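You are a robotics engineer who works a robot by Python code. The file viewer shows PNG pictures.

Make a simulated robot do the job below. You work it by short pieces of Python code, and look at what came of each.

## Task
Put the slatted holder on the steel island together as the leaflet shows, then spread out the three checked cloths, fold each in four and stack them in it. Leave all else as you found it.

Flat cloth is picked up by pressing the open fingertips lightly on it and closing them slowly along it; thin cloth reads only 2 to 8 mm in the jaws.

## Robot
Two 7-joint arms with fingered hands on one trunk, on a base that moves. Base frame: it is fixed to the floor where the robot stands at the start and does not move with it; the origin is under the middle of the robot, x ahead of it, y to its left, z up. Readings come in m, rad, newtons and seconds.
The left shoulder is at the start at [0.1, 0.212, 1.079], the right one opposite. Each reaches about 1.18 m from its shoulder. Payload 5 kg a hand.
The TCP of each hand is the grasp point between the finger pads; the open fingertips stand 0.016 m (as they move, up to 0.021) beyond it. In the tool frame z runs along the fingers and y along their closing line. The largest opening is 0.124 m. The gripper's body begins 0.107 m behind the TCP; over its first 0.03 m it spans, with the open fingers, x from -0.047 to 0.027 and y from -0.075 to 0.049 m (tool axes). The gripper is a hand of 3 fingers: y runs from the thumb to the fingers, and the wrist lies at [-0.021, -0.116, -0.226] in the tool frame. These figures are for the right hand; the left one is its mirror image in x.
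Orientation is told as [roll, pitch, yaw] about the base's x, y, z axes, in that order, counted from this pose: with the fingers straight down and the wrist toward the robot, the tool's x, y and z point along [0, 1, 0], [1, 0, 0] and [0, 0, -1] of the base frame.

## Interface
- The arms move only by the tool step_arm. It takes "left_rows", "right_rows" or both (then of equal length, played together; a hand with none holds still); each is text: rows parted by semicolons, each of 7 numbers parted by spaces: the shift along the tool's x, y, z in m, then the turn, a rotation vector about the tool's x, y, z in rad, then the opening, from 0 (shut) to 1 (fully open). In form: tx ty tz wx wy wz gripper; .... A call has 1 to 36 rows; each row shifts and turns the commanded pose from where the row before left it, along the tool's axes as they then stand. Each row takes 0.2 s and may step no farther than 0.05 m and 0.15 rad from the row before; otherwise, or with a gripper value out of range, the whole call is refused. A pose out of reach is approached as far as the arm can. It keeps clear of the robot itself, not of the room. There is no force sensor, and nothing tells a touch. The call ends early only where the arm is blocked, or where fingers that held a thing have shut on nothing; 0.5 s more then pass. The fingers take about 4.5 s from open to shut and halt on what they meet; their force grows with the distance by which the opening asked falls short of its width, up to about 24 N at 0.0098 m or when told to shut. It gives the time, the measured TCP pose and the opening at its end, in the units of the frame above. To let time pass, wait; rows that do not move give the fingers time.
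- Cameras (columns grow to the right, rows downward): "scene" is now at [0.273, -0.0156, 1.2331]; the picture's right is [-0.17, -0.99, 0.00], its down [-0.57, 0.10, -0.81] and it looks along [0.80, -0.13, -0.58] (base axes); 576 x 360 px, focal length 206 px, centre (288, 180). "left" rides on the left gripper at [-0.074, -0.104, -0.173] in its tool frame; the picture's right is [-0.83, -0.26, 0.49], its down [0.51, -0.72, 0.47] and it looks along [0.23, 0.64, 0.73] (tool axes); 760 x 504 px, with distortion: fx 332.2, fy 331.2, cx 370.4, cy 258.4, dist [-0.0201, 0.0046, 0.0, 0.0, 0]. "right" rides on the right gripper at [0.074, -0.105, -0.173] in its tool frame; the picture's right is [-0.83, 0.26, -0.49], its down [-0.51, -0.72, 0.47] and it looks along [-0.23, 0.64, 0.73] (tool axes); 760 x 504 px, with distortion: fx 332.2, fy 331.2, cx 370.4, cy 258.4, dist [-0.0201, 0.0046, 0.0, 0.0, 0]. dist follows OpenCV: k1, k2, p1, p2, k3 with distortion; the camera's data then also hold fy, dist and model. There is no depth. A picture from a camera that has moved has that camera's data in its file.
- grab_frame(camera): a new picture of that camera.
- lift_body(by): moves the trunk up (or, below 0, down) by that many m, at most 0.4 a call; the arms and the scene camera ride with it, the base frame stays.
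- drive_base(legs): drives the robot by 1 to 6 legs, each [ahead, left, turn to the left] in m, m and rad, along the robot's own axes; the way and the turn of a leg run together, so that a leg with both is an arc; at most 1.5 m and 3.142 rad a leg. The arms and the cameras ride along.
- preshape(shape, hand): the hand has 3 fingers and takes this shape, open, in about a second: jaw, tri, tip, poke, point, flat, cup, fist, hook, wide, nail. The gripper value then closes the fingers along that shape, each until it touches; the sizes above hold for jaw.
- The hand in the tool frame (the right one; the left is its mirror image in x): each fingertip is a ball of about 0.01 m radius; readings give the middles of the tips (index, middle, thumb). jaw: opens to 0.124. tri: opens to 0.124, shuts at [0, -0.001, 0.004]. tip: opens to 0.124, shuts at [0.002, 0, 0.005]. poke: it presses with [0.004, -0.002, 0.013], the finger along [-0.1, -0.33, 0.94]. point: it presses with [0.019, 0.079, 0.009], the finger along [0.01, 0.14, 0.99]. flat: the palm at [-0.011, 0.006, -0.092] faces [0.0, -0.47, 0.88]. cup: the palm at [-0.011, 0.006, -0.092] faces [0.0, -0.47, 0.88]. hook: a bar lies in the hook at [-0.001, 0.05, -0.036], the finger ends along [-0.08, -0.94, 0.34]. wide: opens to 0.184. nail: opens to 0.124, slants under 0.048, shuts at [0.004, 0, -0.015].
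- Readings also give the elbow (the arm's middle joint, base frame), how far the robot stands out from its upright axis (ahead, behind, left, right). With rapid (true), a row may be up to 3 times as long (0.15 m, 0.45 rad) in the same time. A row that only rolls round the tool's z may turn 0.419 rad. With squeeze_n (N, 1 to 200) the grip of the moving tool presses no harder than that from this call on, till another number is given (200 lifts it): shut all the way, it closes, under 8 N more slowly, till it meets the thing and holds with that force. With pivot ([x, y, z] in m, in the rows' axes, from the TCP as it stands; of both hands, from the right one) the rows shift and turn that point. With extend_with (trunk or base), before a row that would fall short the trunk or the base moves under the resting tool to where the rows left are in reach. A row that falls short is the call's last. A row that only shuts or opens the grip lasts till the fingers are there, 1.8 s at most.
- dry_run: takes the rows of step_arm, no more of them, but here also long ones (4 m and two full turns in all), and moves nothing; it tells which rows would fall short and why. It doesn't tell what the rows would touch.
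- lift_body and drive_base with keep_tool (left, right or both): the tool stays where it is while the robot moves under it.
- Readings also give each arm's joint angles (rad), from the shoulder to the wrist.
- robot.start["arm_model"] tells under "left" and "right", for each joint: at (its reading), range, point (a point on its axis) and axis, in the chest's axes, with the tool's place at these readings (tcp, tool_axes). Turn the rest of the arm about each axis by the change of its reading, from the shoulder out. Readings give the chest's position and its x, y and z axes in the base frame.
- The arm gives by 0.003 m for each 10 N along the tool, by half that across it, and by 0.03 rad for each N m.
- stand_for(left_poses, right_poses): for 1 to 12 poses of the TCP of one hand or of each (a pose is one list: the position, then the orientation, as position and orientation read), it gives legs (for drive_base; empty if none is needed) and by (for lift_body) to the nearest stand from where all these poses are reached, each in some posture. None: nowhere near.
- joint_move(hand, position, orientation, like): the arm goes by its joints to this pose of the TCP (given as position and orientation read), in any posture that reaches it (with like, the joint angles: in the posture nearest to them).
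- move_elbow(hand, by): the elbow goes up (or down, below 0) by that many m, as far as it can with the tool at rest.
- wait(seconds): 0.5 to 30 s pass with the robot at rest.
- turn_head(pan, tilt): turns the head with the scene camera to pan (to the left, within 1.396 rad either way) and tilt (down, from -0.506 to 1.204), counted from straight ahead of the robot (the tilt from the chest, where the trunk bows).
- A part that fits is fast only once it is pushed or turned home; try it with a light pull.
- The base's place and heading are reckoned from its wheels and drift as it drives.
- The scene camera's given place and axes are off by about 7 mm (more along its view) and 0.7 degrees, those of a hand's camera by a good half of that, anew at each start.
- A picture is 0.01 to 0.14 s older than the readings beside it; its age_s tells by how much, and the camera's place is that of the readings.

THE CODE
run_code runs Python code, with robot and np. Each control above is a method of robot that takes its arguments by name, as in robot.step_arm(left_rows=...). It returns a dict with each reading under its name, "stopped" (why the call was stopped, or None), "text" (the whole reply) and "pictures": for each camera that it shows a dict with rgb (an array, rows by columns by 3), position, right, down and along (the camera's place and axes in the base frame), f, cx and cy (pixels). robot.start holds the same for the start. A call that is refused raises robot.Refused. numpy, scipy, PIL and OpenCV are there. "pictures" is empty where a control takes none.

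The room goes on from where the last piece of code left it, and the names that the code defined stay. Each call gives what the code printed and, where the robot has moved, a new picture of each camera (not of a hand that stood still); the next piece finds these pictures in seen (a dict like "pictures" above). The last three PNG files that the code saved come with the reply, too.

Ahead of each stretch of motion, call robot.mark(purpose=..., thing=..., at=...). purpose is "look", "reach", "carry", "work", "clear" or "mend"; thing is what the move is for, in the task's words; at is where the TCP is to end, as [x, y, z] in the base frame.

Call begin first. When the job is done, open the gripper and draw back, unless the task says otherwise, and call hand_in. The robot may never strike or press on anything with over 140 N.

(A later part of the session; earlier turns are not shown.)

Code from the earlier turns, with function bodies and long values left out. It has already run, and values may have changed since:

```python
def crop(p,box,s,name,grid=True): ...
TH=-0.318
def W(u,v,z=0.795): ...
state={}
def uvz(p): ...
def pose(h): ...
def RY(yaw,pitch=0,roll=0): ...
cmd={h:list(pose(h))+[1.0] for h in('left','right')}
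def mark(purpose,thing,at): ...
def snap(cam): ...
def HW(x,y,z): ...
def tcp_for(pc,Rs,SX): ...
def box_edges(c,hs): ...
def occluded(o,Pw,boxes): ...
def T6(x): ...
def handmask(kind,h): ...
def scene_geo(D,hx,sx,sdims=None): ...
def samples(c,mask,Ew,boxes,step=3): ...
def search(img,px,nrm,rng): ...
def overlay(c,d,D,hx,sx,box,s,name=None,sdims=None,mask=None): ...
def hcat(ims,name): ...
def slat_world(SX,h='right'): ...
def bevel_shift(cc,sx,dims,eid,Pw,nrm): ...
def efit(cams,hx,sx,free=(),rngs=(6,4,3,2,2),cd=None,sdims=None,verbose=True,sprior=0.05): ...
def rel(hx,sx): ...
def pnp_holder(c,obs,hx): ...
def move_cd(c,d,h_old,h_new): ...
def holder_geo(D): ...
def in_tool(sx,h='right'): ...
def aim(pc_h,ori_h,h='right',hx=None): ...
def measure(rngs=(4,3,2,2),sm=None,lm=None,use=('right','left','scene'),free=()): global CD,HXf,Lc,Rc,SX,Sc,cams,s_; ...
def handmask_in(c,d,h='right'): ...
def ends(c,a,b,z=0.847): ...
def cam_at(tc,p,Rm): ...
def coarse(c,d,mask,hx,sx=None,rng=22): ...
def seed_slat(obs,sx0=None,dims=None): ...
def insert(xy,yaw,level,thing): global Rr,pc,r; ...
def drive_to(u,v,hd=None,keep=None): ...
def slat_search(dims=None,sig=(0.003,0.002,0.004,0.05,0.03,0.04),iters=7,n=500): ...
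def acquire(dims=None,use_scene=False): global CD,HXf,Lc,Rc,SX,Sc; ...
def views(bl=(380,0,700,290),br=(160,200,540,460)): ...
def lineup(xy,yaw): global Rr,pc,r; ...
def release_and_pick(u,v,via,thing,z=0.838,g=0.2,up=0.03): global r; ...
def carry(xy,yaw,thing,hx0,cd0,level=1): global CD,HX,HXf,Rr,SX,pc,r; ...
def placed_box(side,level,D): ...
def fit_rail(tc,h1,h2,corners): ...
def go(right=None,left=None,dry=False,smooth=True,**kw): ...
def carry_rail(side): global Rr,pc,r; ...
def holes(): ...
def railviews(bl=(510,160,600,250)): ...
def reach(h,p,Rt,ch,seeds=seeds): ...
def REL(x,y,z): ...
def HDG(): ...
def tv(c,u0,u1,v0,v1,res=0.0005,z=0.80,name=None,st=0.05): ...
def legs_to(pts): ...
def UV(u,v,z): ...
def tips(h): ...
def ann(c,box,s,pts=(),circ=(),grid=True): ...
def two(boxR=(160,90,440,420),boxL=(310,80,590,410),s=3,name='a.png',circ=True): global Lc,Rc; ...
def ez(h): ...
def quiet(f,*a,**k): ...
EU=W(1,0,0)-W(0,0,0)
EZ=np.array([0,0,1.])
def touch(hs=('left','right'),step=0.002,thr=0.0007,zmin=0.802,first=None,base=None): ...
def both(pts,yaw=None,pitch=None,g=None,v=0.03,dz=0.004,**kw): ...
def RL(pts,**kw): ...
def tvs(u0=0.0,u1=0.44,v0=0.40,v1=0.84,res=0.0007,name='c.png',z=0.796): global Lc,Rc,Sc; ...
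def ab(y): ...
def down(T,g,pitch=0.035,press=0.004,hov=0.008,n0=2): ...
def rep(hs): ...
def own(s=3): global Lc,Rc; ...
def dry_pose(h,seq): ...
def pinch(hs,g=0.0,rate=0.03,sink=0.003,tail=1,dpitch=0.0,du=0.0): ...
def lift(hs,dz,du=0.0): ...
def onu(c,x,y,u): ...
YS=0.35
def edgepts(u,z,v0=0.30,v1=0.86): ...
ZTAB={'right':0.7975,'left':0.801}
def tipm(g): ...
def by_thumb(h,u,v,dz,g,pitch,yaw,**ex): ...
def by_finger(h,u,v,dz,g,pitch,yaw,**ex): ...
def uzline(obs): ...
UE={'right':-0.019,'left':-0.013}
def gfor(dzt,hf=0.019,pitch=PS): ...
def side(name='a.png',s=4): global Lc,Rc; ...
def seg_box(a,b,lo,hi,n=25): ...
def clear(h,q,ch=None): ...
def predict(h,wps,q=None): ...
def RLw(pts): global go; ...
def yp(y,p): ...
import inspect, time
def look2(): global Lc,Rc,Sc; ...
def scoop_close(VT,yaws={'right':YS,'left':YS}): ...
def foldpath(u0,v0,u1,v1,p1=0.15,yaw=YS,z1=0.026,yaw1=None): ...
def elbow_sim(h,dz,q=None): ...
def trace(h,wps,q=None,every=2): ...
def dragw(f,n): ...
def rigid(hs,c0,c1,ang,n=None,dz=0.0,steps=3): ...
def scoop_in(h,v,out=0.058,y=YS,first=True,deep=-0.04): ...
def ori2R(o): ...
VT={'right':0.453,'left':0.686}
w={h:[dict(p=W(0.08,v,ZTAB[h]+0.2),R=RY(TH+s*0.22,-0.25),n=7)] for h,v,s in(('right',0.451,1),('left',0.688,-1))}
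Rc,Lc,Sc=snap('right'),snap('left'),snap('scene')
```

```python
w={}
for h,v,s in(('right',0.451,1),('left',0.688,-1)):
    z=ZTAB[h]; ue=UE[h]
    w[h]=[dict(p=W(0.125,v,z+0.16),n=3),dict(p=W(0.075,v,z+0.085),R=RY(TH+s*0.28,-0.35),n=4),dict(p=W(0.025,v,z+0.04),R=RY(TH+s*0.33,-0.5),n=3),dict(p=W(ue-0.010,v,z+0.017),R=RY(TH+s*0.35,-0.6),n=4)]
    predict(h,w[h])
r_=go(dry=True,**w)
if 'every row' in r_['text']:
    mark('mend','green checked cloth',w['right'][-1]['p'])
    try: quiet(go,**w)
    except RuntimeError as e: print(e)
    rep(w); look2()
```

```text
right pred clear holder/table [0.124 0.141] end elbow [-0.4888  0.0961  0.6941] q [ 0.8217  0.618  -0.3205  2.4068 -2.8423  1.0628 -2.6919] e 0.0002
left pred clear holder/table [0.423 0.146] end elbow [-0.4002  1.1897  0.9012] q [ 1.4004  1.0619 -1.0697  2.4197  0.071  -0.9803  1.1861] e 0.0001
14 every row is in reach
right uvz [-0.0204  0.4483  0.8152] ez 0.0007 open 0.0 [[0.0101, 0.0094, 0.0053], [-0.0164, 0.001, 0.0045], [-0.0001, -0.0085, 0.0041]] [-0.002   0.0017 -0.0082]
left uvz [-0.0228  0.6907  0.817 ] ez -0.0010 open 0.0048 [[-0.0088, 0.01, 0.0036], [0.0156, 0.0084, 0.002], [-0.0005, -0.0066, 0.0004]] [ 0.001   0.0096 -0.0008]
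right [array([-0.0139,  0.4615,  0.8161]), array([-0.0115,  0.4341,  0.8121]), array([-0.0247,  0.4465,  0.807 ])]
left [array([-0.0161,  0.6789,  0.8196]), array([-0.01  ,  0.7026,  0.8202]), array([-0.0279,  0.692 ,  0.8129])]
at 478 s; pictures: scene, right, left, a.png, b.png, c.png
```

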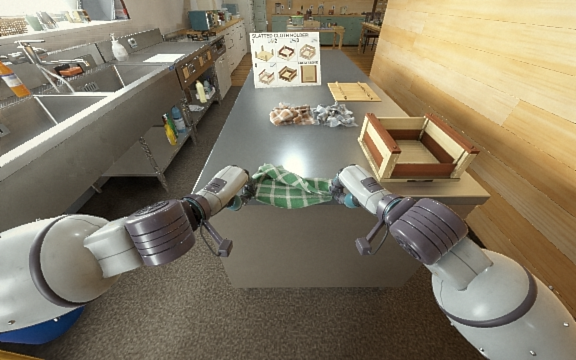

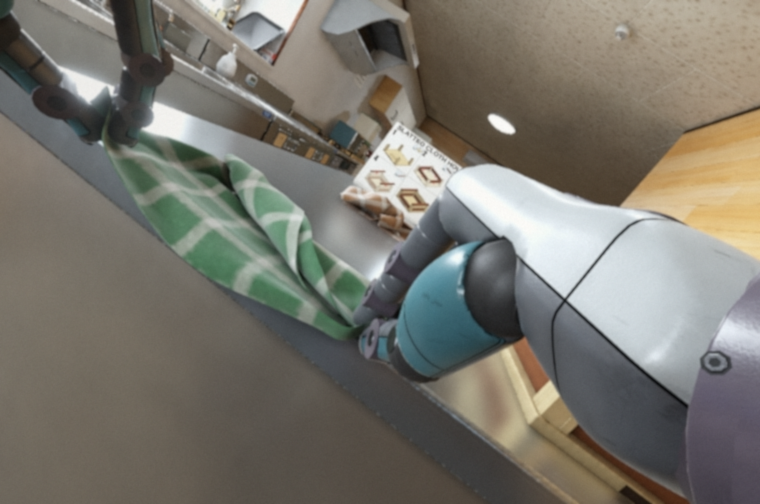

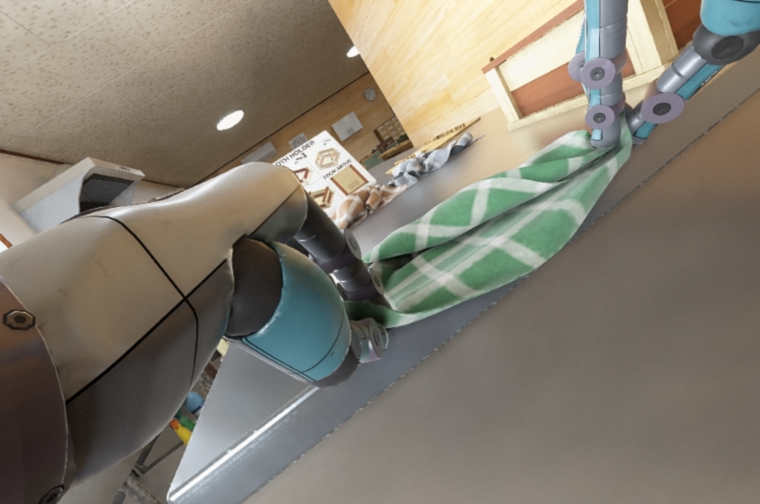

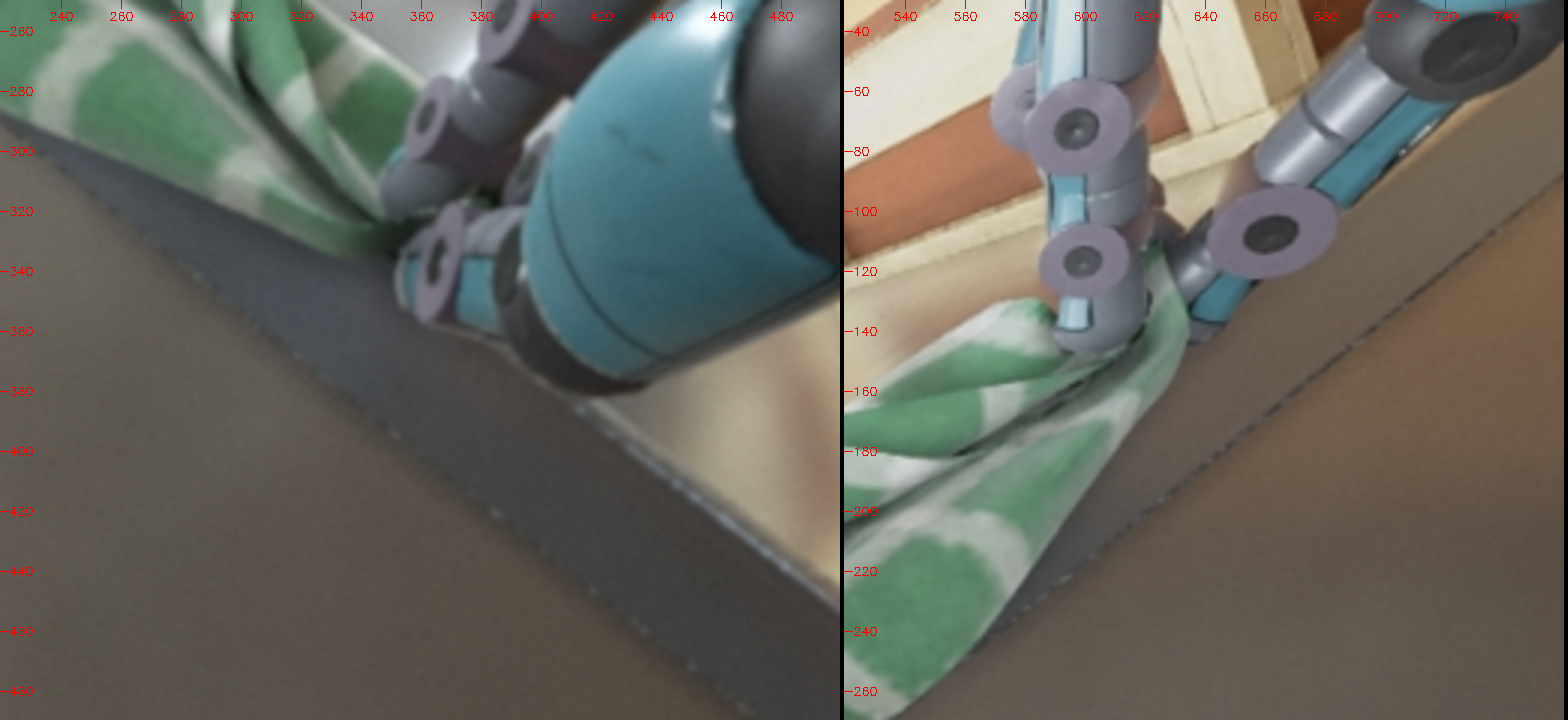

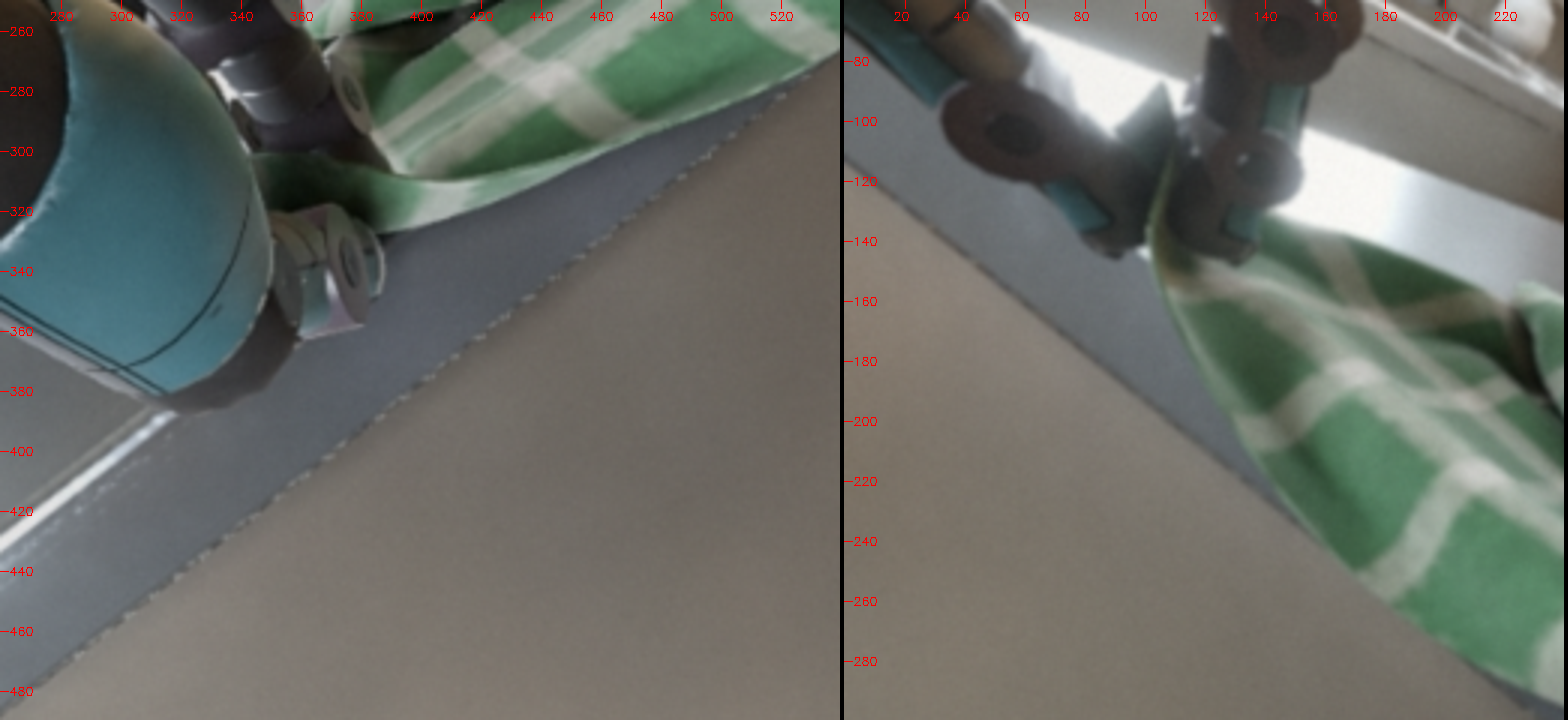

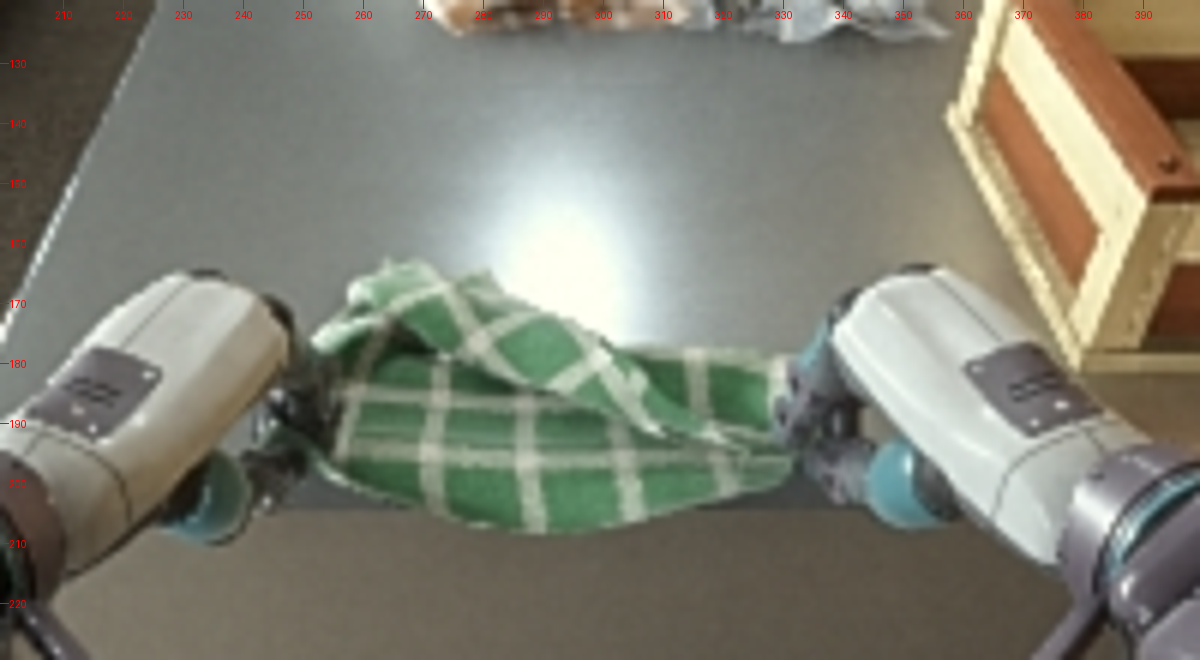

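```python
h='right'; ue=UE[h]
wr=[dict(p=cmd[h][0]+0.004*cmd[h][1][:,1]*[1,1,0],g=0.14,n=1),dict(n=2),by_thumb(h,ue-0.017,0.447,0.0,0.3,-0.68,YS,n=4),by_thumb(h,ue-0.016,0.447,-0.010,gfor(-0.010,0.04,-0.72),-0.72,YS,n=4)]
quiet(go,smooth=False,right=wr); rep([h]); time.sleep(0.3); look2()
```

```text
right uvz [0.0001 0.4541 0.815 ] ez -0.0007 open 0.0591 [[0.0087, 0.0383, 0.0046], [-0.016, 0.0377, 0.0057], [-0.0008, -0.0455, 0.0034]] [ 0.003   0.0003 -0.006 ]
right [array([0.027 , 0.4734, 0.8367]), array([0.0358, 0.4503, 0.8355]), array([-0.0296,  0.4421,  0.7825])]
left [array([-0.016 ,  0.6788,  0.8191]), array([-0.0099,  0.7025,  0.8197]), array([-0.0279,  0.6919,  0.8125])]
at 482 s; pictures: scene, right, a.png, b.png, c.png
```

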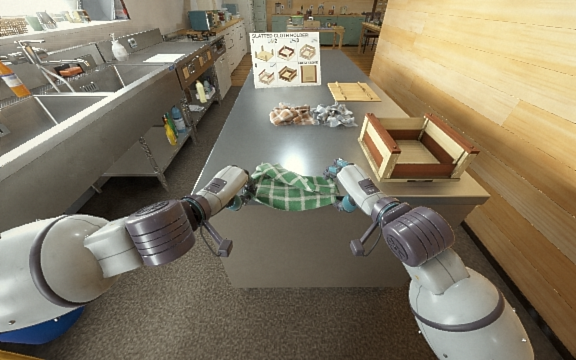

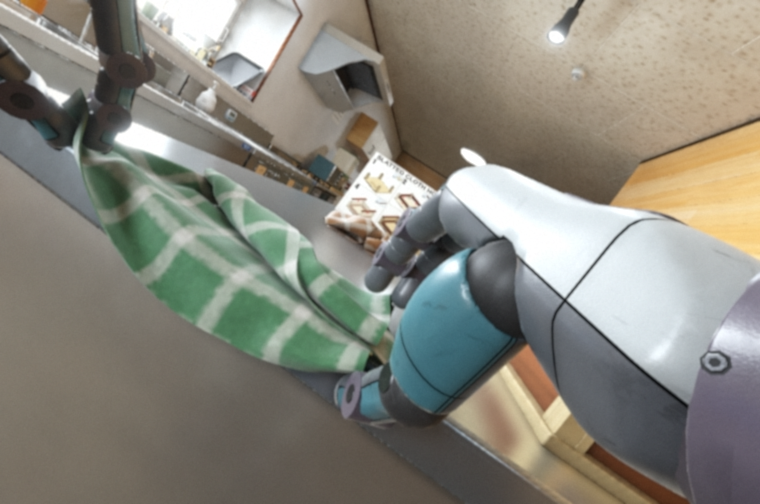

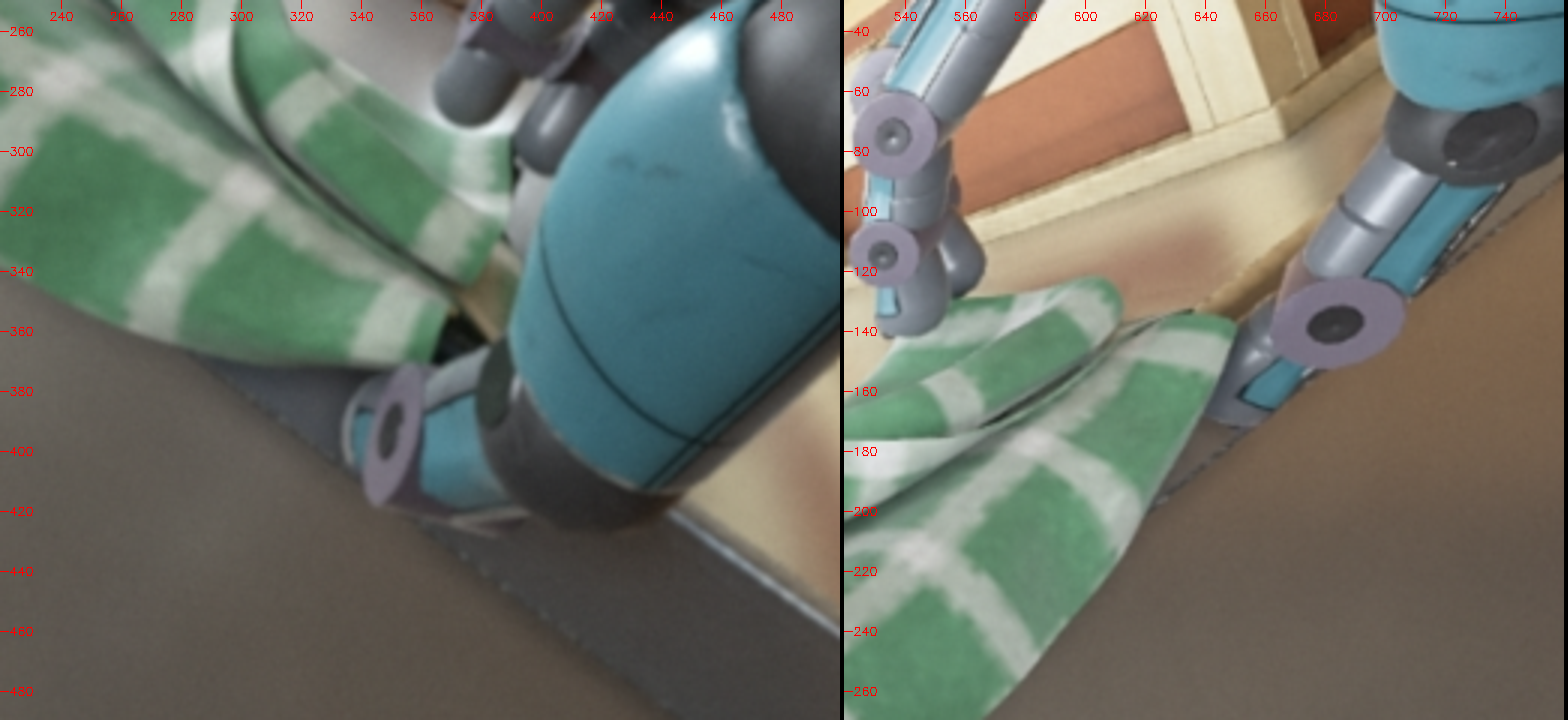

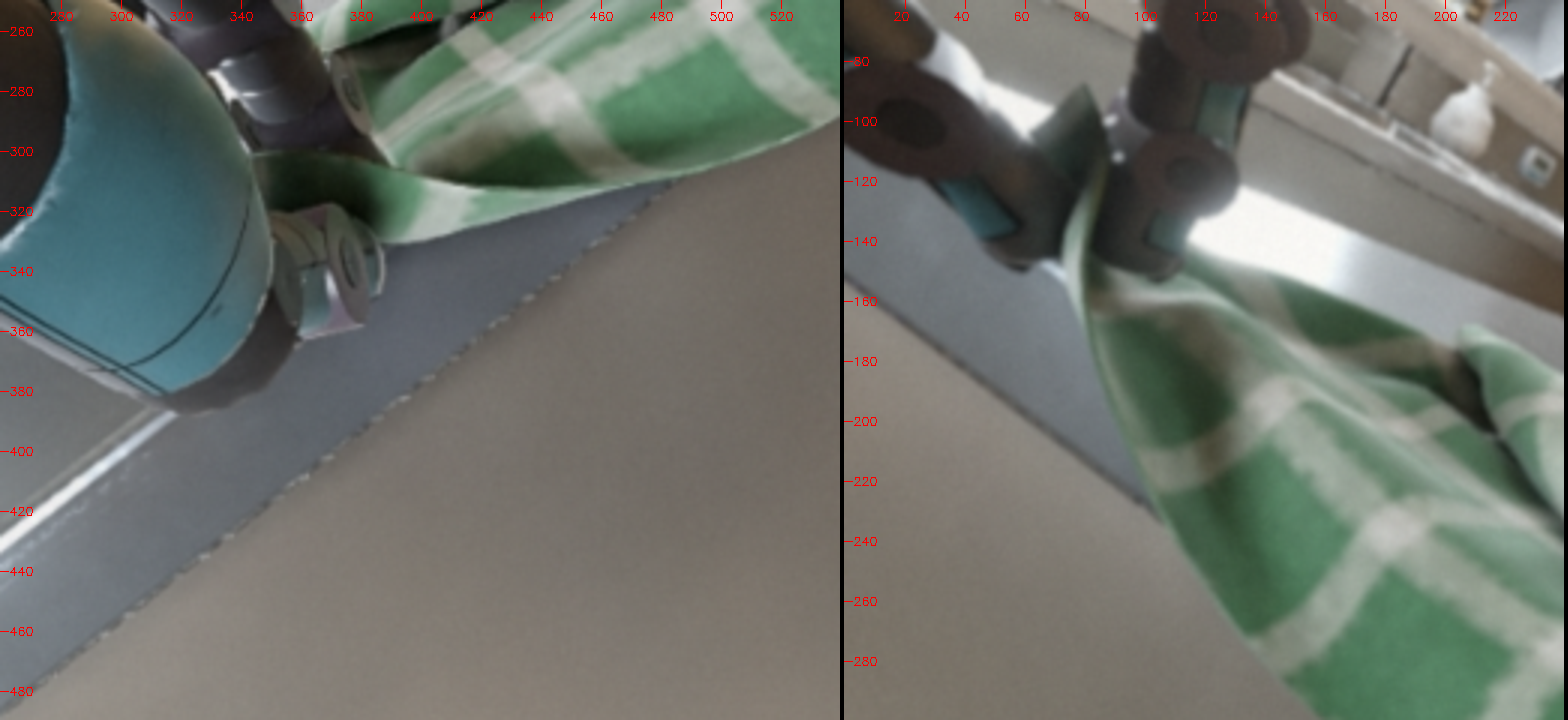

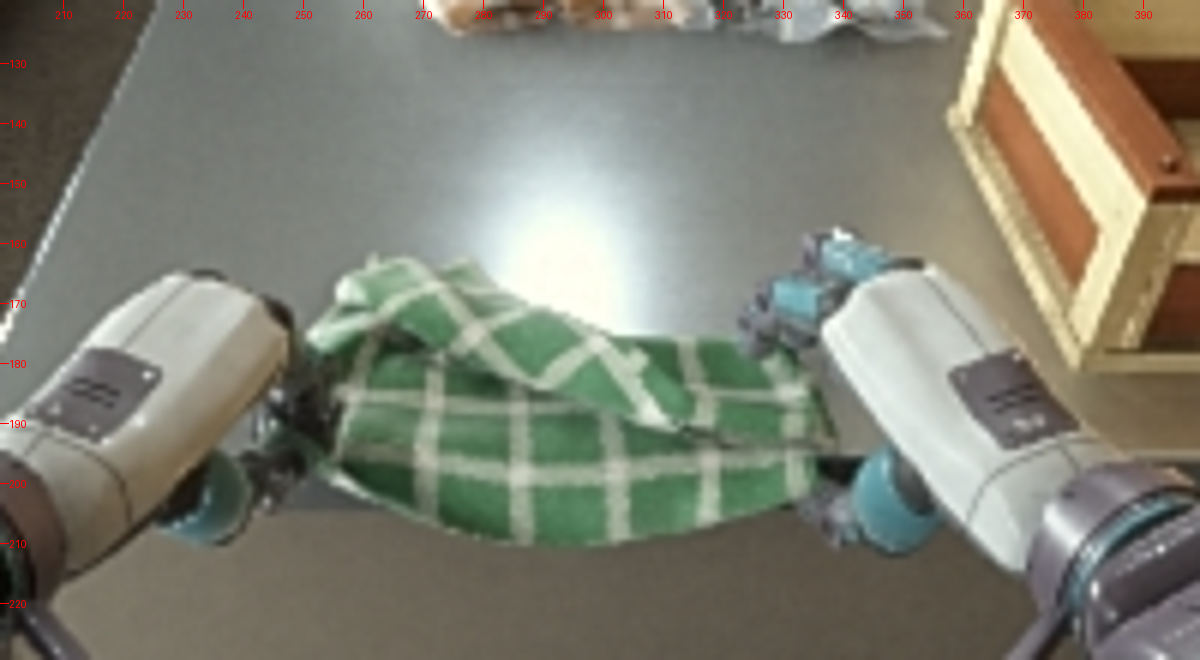

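```python
for pt,yw in((-1.0,0.35),(-1.1,0.35),(-1.1,0.2),(-1.1,0.5),(-1.2,0.5)):
    wr=[by_thumb(h,ue-0.018,0.455,-0.013,0.36,pt,yw,n=5),by_thumb(h,ue-0.016,0.455,-0.009,0.11,pt,yw,n=6)]
    print(pt,yw); r_=go(dry=True,smooth=False,right=wr); predict(h,wr)
```

```text
-1.0 0.35
11 every row is in reach
right pred clear holder/table [0.176 0.131] end elbow [-0.607   0.174   0.6383] q [ 0.5289  0.4208 -0.1558  2.3316 -2.8423  0.4639 -2.982 ] e 0.0145
-1.1 0.35
11 right hand would fall short: row 5 (row 5: joint 5, 7 at its end (1 is at the shoulder); short by 0.004 m and 0.087 rad; another posture of the arm reaches the last pose; with extend_with the robot looks for a place from which the rows are in reach)
right fingertips at the last pose, as now bent (base frame): [[0.779, 0.245, 0.836], [0.78, 0.22, 0.837], [0.741, 0.234, 0.767]]
right pred clear holder/table [0.177 0.13 ] end elbow [-0.6214  0.17    0.6407] q [ 0.4956  0.43   -0.156   2.2981 -2.8423  0.3    -2.982 ] e 0.0193
-1.1 0.2
11 right hand would fall short: row 2, 3, 4, 5 (row 2: joint 5, 7 at its end (1 is at the shoulder); short by 0.003 m and 0.087 rad; another posture of the arm reaches the last pose; with extend_with the robot looks for a place from which the rows are in reach)
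right fingertips at the last pose, as now bent (base frame): [[0.78, 0.241, 0.836], [0.778, 0.216, 0.837], [0.741, 0.236, 0.767]]
right pred clear holder/table [0.177 0.132] end elbow [-0.629   0.1948  0.631 ] q [ 0.4812  0.3702 -0.1063  2.3141 -2.8423  0.3542 -2.982 ] e 0.0548
-1.1 0.5
11 every row is in reach
right pred clear holder/table [0.175 0.121] end elbow [-0.6044  0.1184  0.6667] q [ 0.5287  0.5556 -0.2117  2.2675 -2.7576  0.2133 -2.979 ] e 0.0000
-1.2 0.5
11 every row is in reach
right pred clear holder/table [0.176 0.122] end elbow [-0.6151  0.124   0.6638] q [ 0.5038  0.5424 -0.2183  2.2293 -2.7827  0.0608 -2.982 ] e 0.0000
at 482 s; pictures: scene
```

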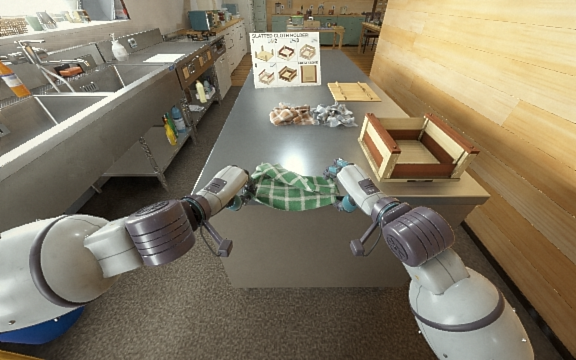

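```python
wr=[by_thumb(h,ue-0.019,0.453,-0.015,0.36,-1.1,0.5,n=6),by_thumb(h,ue-0.017,0.455,-0.010,0.2,-1.1,0.5,n=4),dict(n=1)]
mark('mend','green checked cloth',wr[1]['p'])
quiet(go,smooth=False,right=wr); rep([h]); time.sleep(0.3); look2(); print(np.array(state['right_joint angles']))
```

```text
right uvz [-0.0225  0.4563  0.8093] ez 0.0001 open 0.0213 [[0.0088, 0.0118, 0.002], [-0.0157, 0.0183, 0.0028], [0.0025, -0.0085, -0.0001]] [ 0.004   0.0047 -0.0014]
right [array([-0.0205,  0.4675,  0.8189]), array([-0.0054,  0.4478,  0.8243]), array([-0.0272,  0.4566,  0.8018])]
left [array([-0.0165,  0.6788,  0.8197]), array([-0.0104,  0.7025,  0.8203]), array([-0.0284,  0.6919,  0.8131])]
[ 0.536  0.579 -0.218  2.274 -2.803  0.216 -2.913]
at 485 s; pictures: scene, right, a.png, b.png, c.png
```

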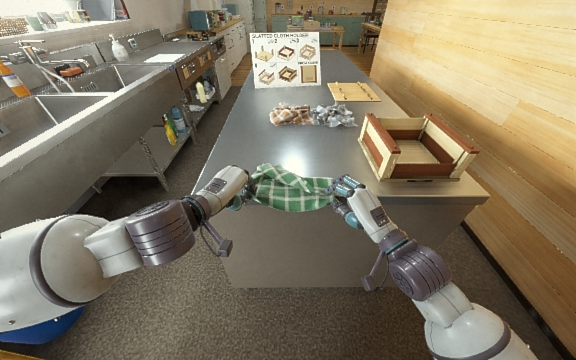

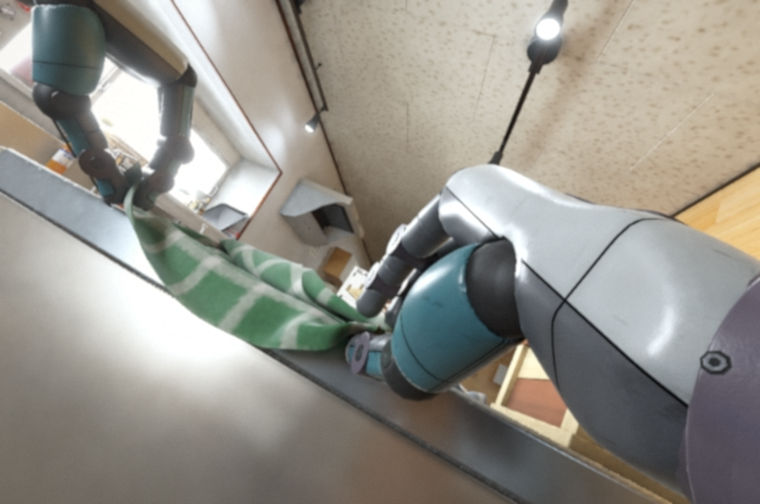

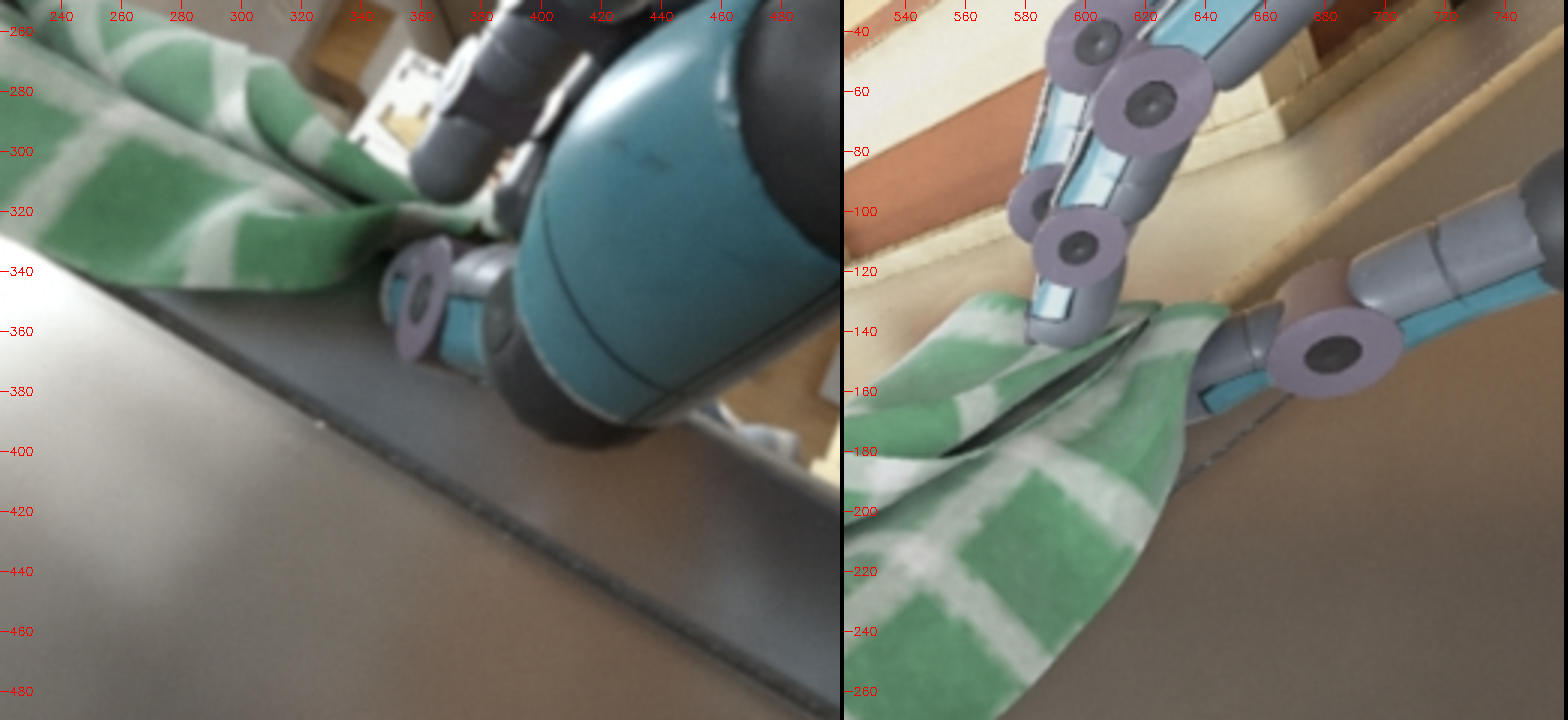

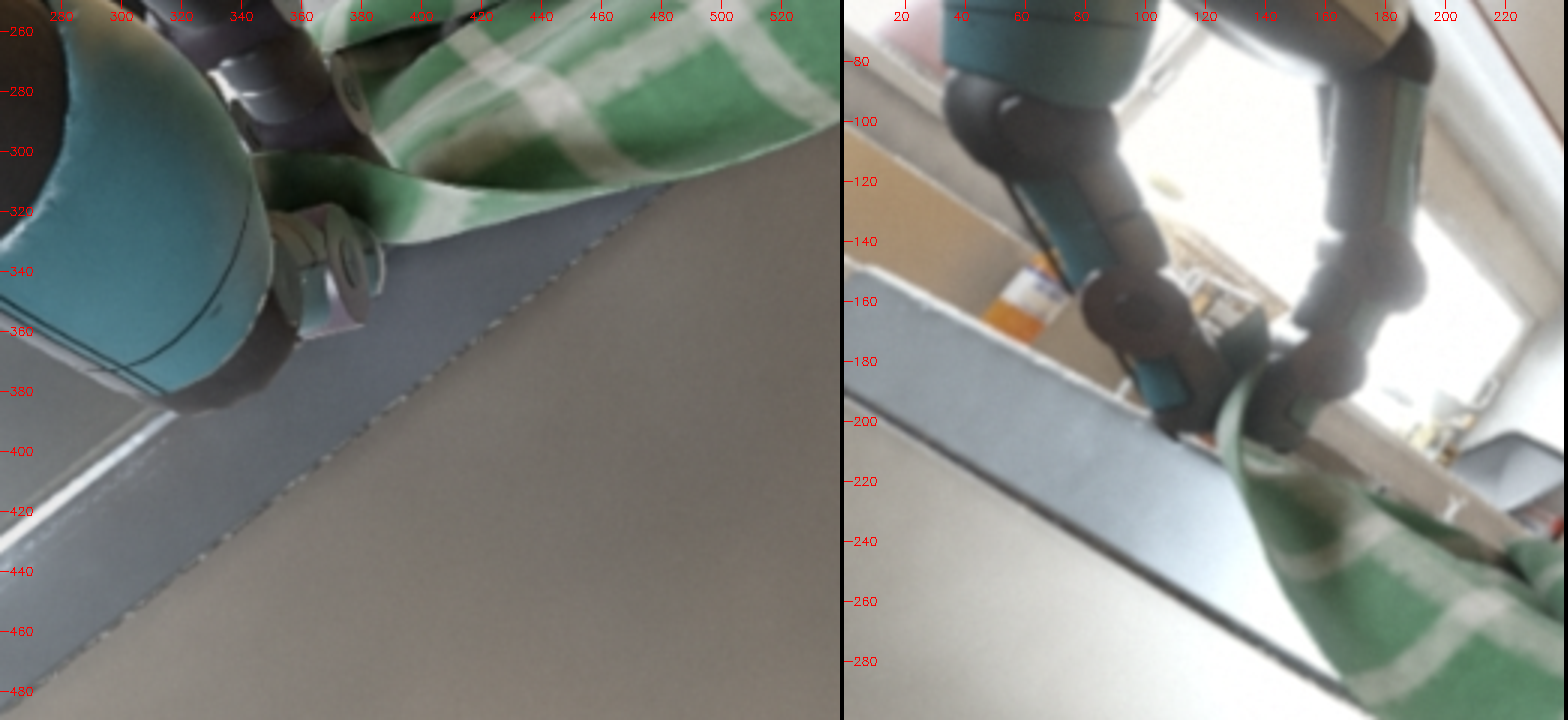

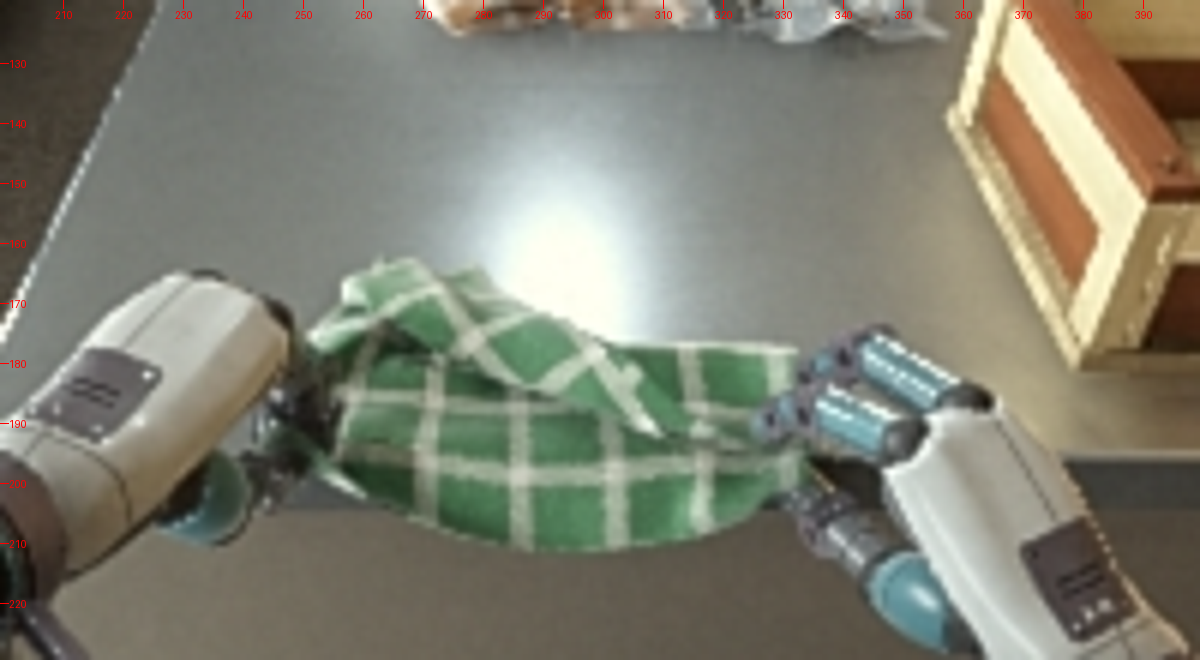

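```python
T_=pose('right')[0]+np.array([[0.009,0.0215,0.005],[-0.016,0.0215,0.005],[0,-0.0215,0.003]])@pose('right')[1].T
print([uvz(t) for t in T_])
hcat([ann(Lc,(560,100,680,210),8,circ=T_),ann(Rc,(300,270,410,380),8,circ=T_)],'a.png')
```

```text
[array([-0.0144,  0.4711,  0.8261]), array([-0.0023,  0.4492,  0.8261]), array([-0.0288,  0.4529,  0.7888])]
at 485 s; pictures: a.png
```

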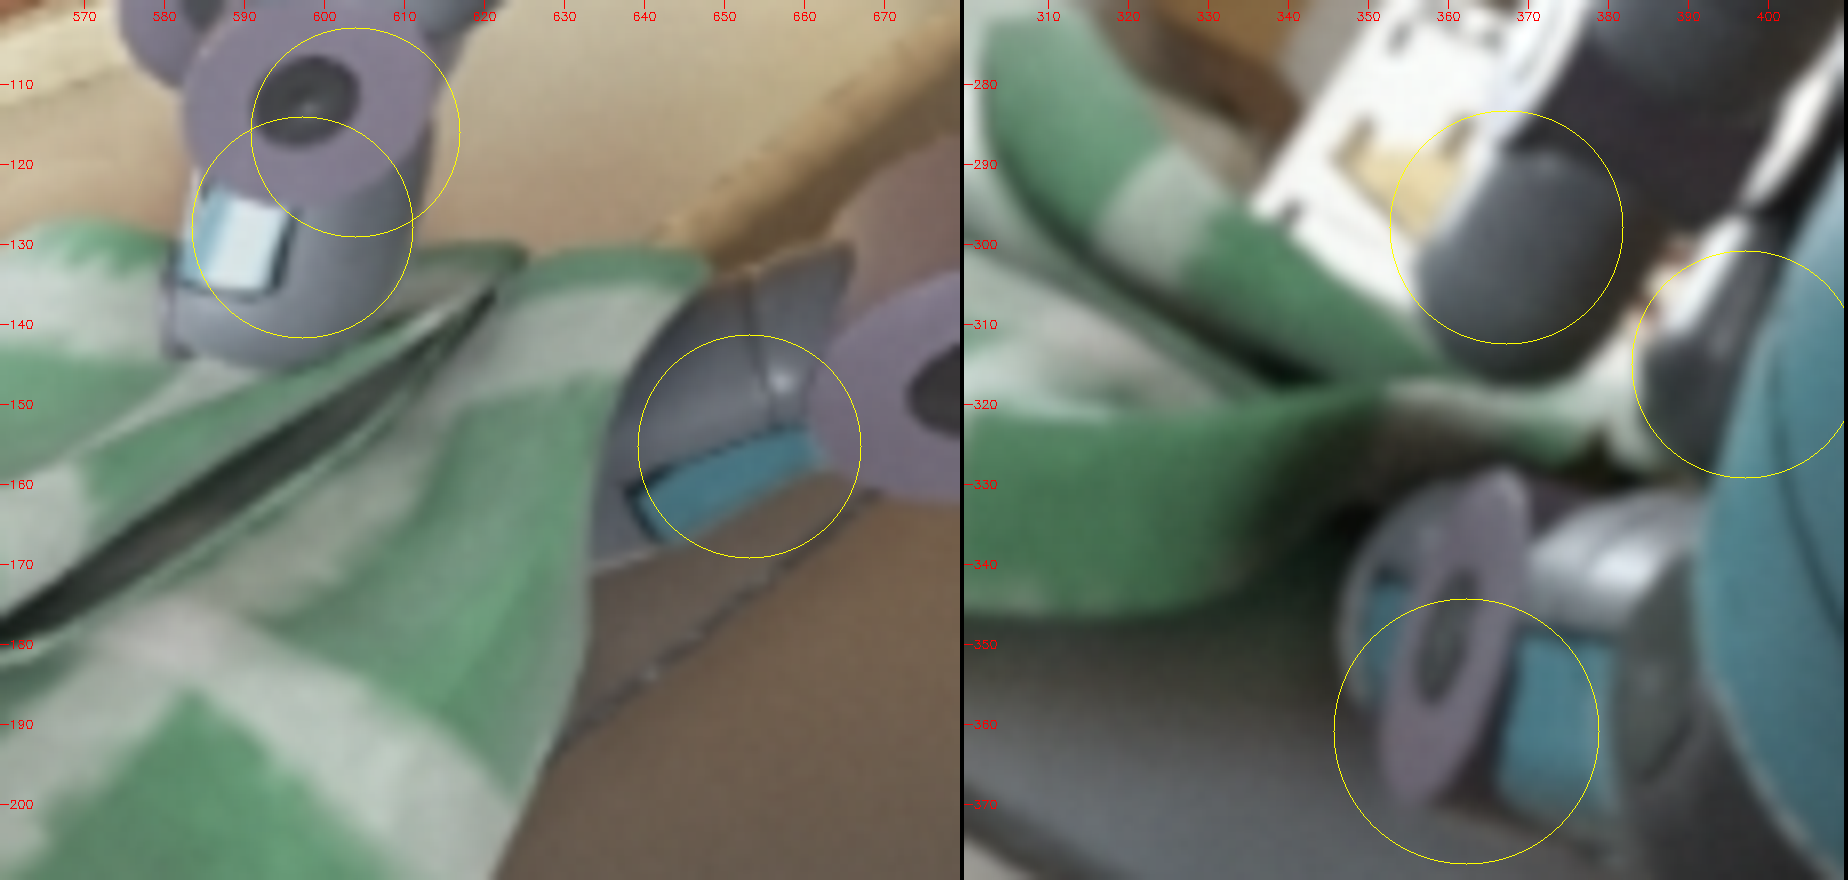

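```python
wr=[by_thumb(h,ue-0.02,0.456,-0.022,0.36,-1.1,0.5,n=4),by_thumb(h,ue-0.018,0.475,-0.032,0.44,-1.1,0.5,n=3),by_thumb(h,ue-0.016,0.495,-0.034,0.46,-1.1,0.5,n=3),by_thumb(h,ue-0.019,0.495,-0.016,0.32,-1.1,0.5,n=4),dict(n=1)]
r_=go(dry=True,smooth=False,right=wr)
if 'every row' in r_['text']:
    quiet(go,smooth=False,right=wr); rep([h]); time.sleep(0.3); look2()
```

```text
15 every row is in reach
right uvz [-0.0214  0.4983  0.8107] ez 0.0009 open 0.0275 [[0.0078, 0.0192, 0.0035], [-0.0152, 0.0226, 0.0044], [0.0027, -0.0165, 0.002]] [ 0.004   0.0065 -0.0023]
right [array([-0.0148,  0.5109,  0.8262]), array([-0.0015,  0.4919,  0.8288]), array([-0.0277,  0.4979,  0.7951])]
left [array([-0.0166,  0.6789,  0.8196]), array([-0.0105,  0.7026,  0.8202]), array([-0.0284,  0.692 ,  0.813 ])]
at 489 s; pictures: scene, right, a.png, b.png, c.png
```

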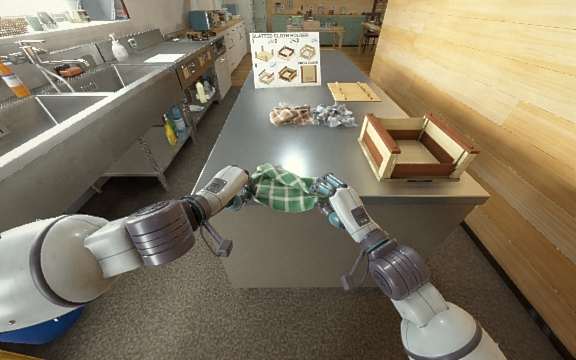

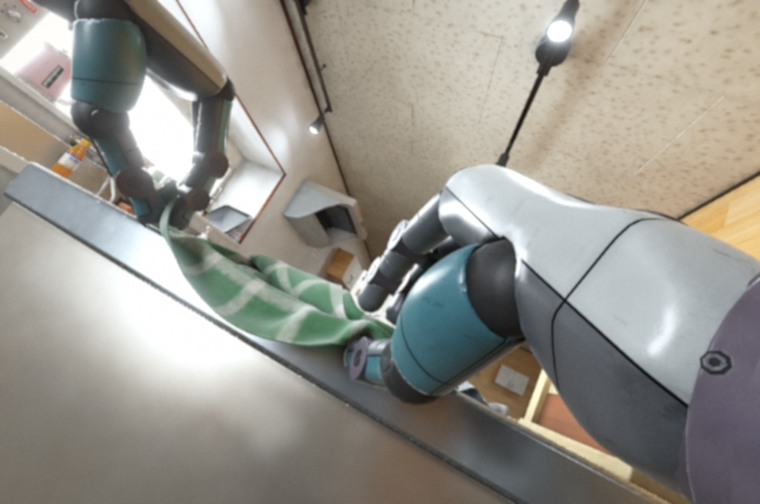

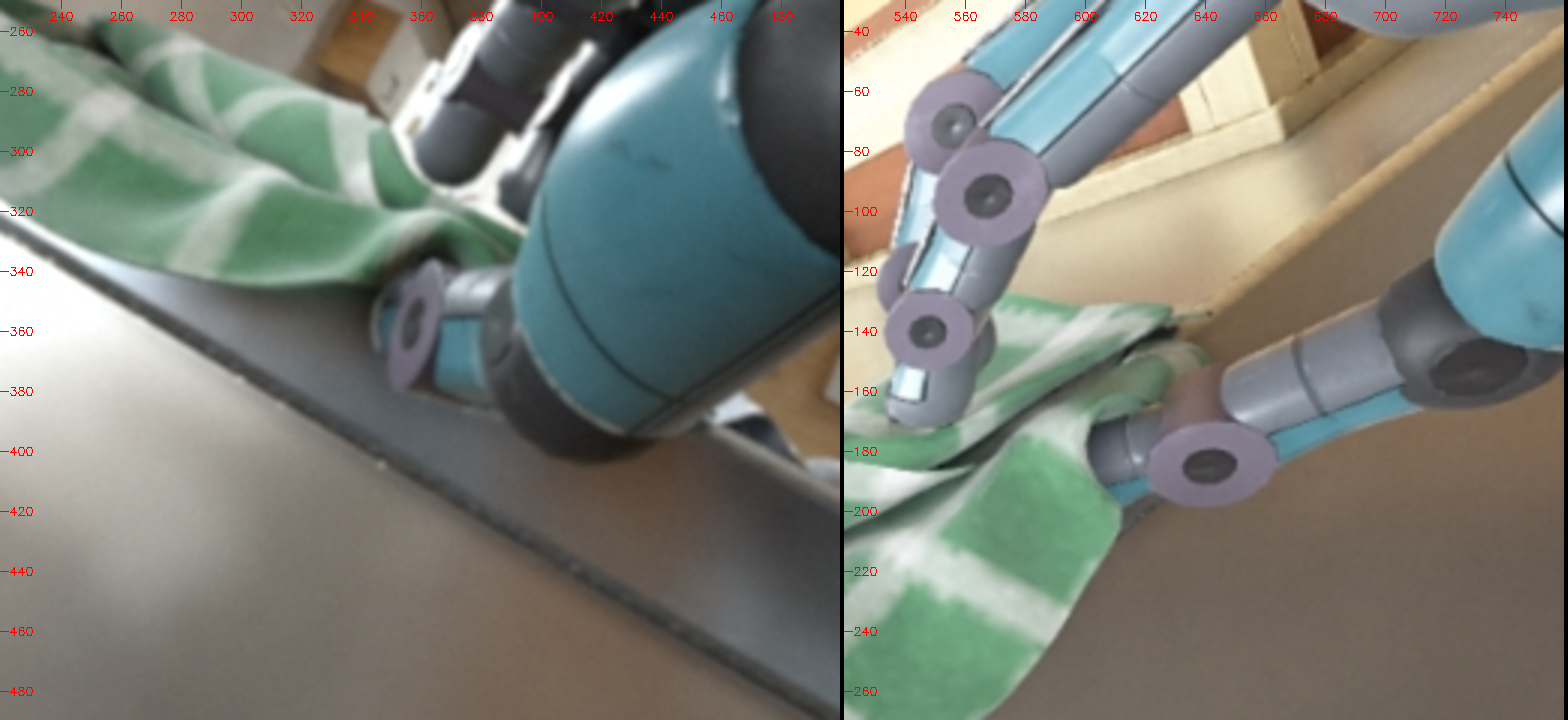

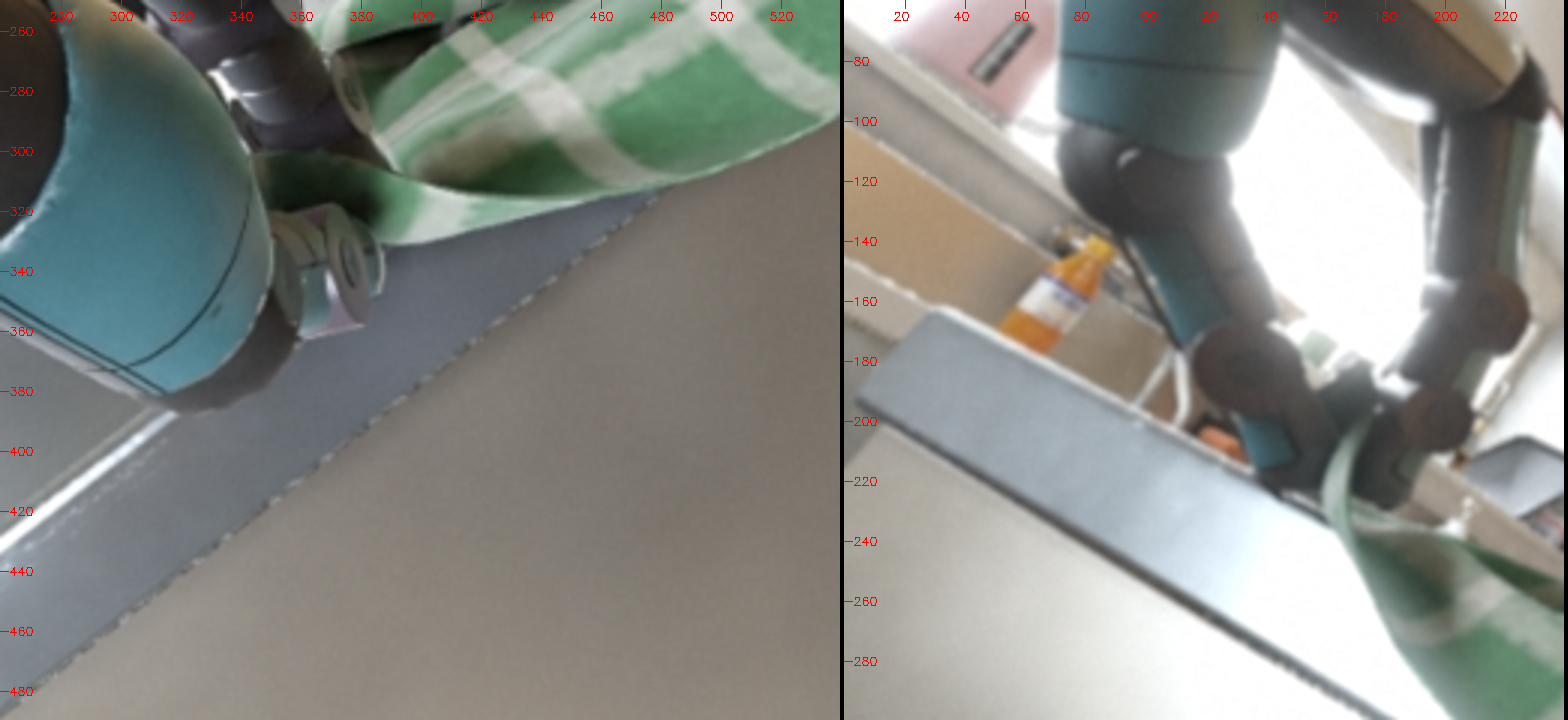

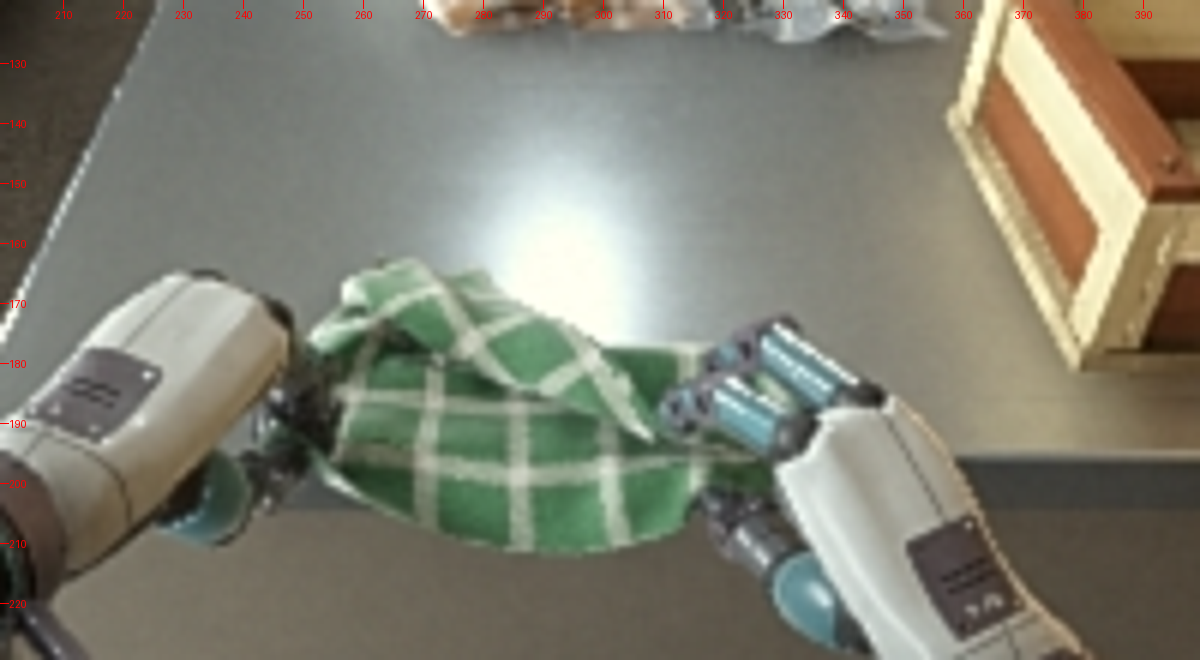

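```python
p0=cmd[h][0]; Rm=cmd[h][1]
wr=[dict(p=p0-0.004*EU-0.002*EZ,g=0.2,n=3),dict(p=p0-0.006*EU-0.005*EZ,g=0.0,n=1),dict(n=6)]
try: quiet(go,smooth=False,right=wr)
except RuntimeError as e: print(e)
rep([h]); time.sleep(0.3); look2()
```

```text
right uvz [-0.0256  0.4977  0.8043] ez -0.0005 open 0.0091 [[0.0085, 0.012, 0.0035], [-0.0147, 0.0145, 0.0034], [0.0015, -0.008, 0.001]] [ 0.002   0.0041 -0.0036]
right [array([-0.0222,  0.5093,  0.8134]), array([-0.01  ,  0.4895,  0.8157]), array([-0.0287,  0.4976,  0.7967])]
left [array([-0.0162,  0.6788,  0.8193]), array([-0.0101,  0.7025,  0.8199]), array([-0.0281,  0.6919,  0.8127])]
at 492 s; pictures: scene, right, a.png, b.png, c.png
```

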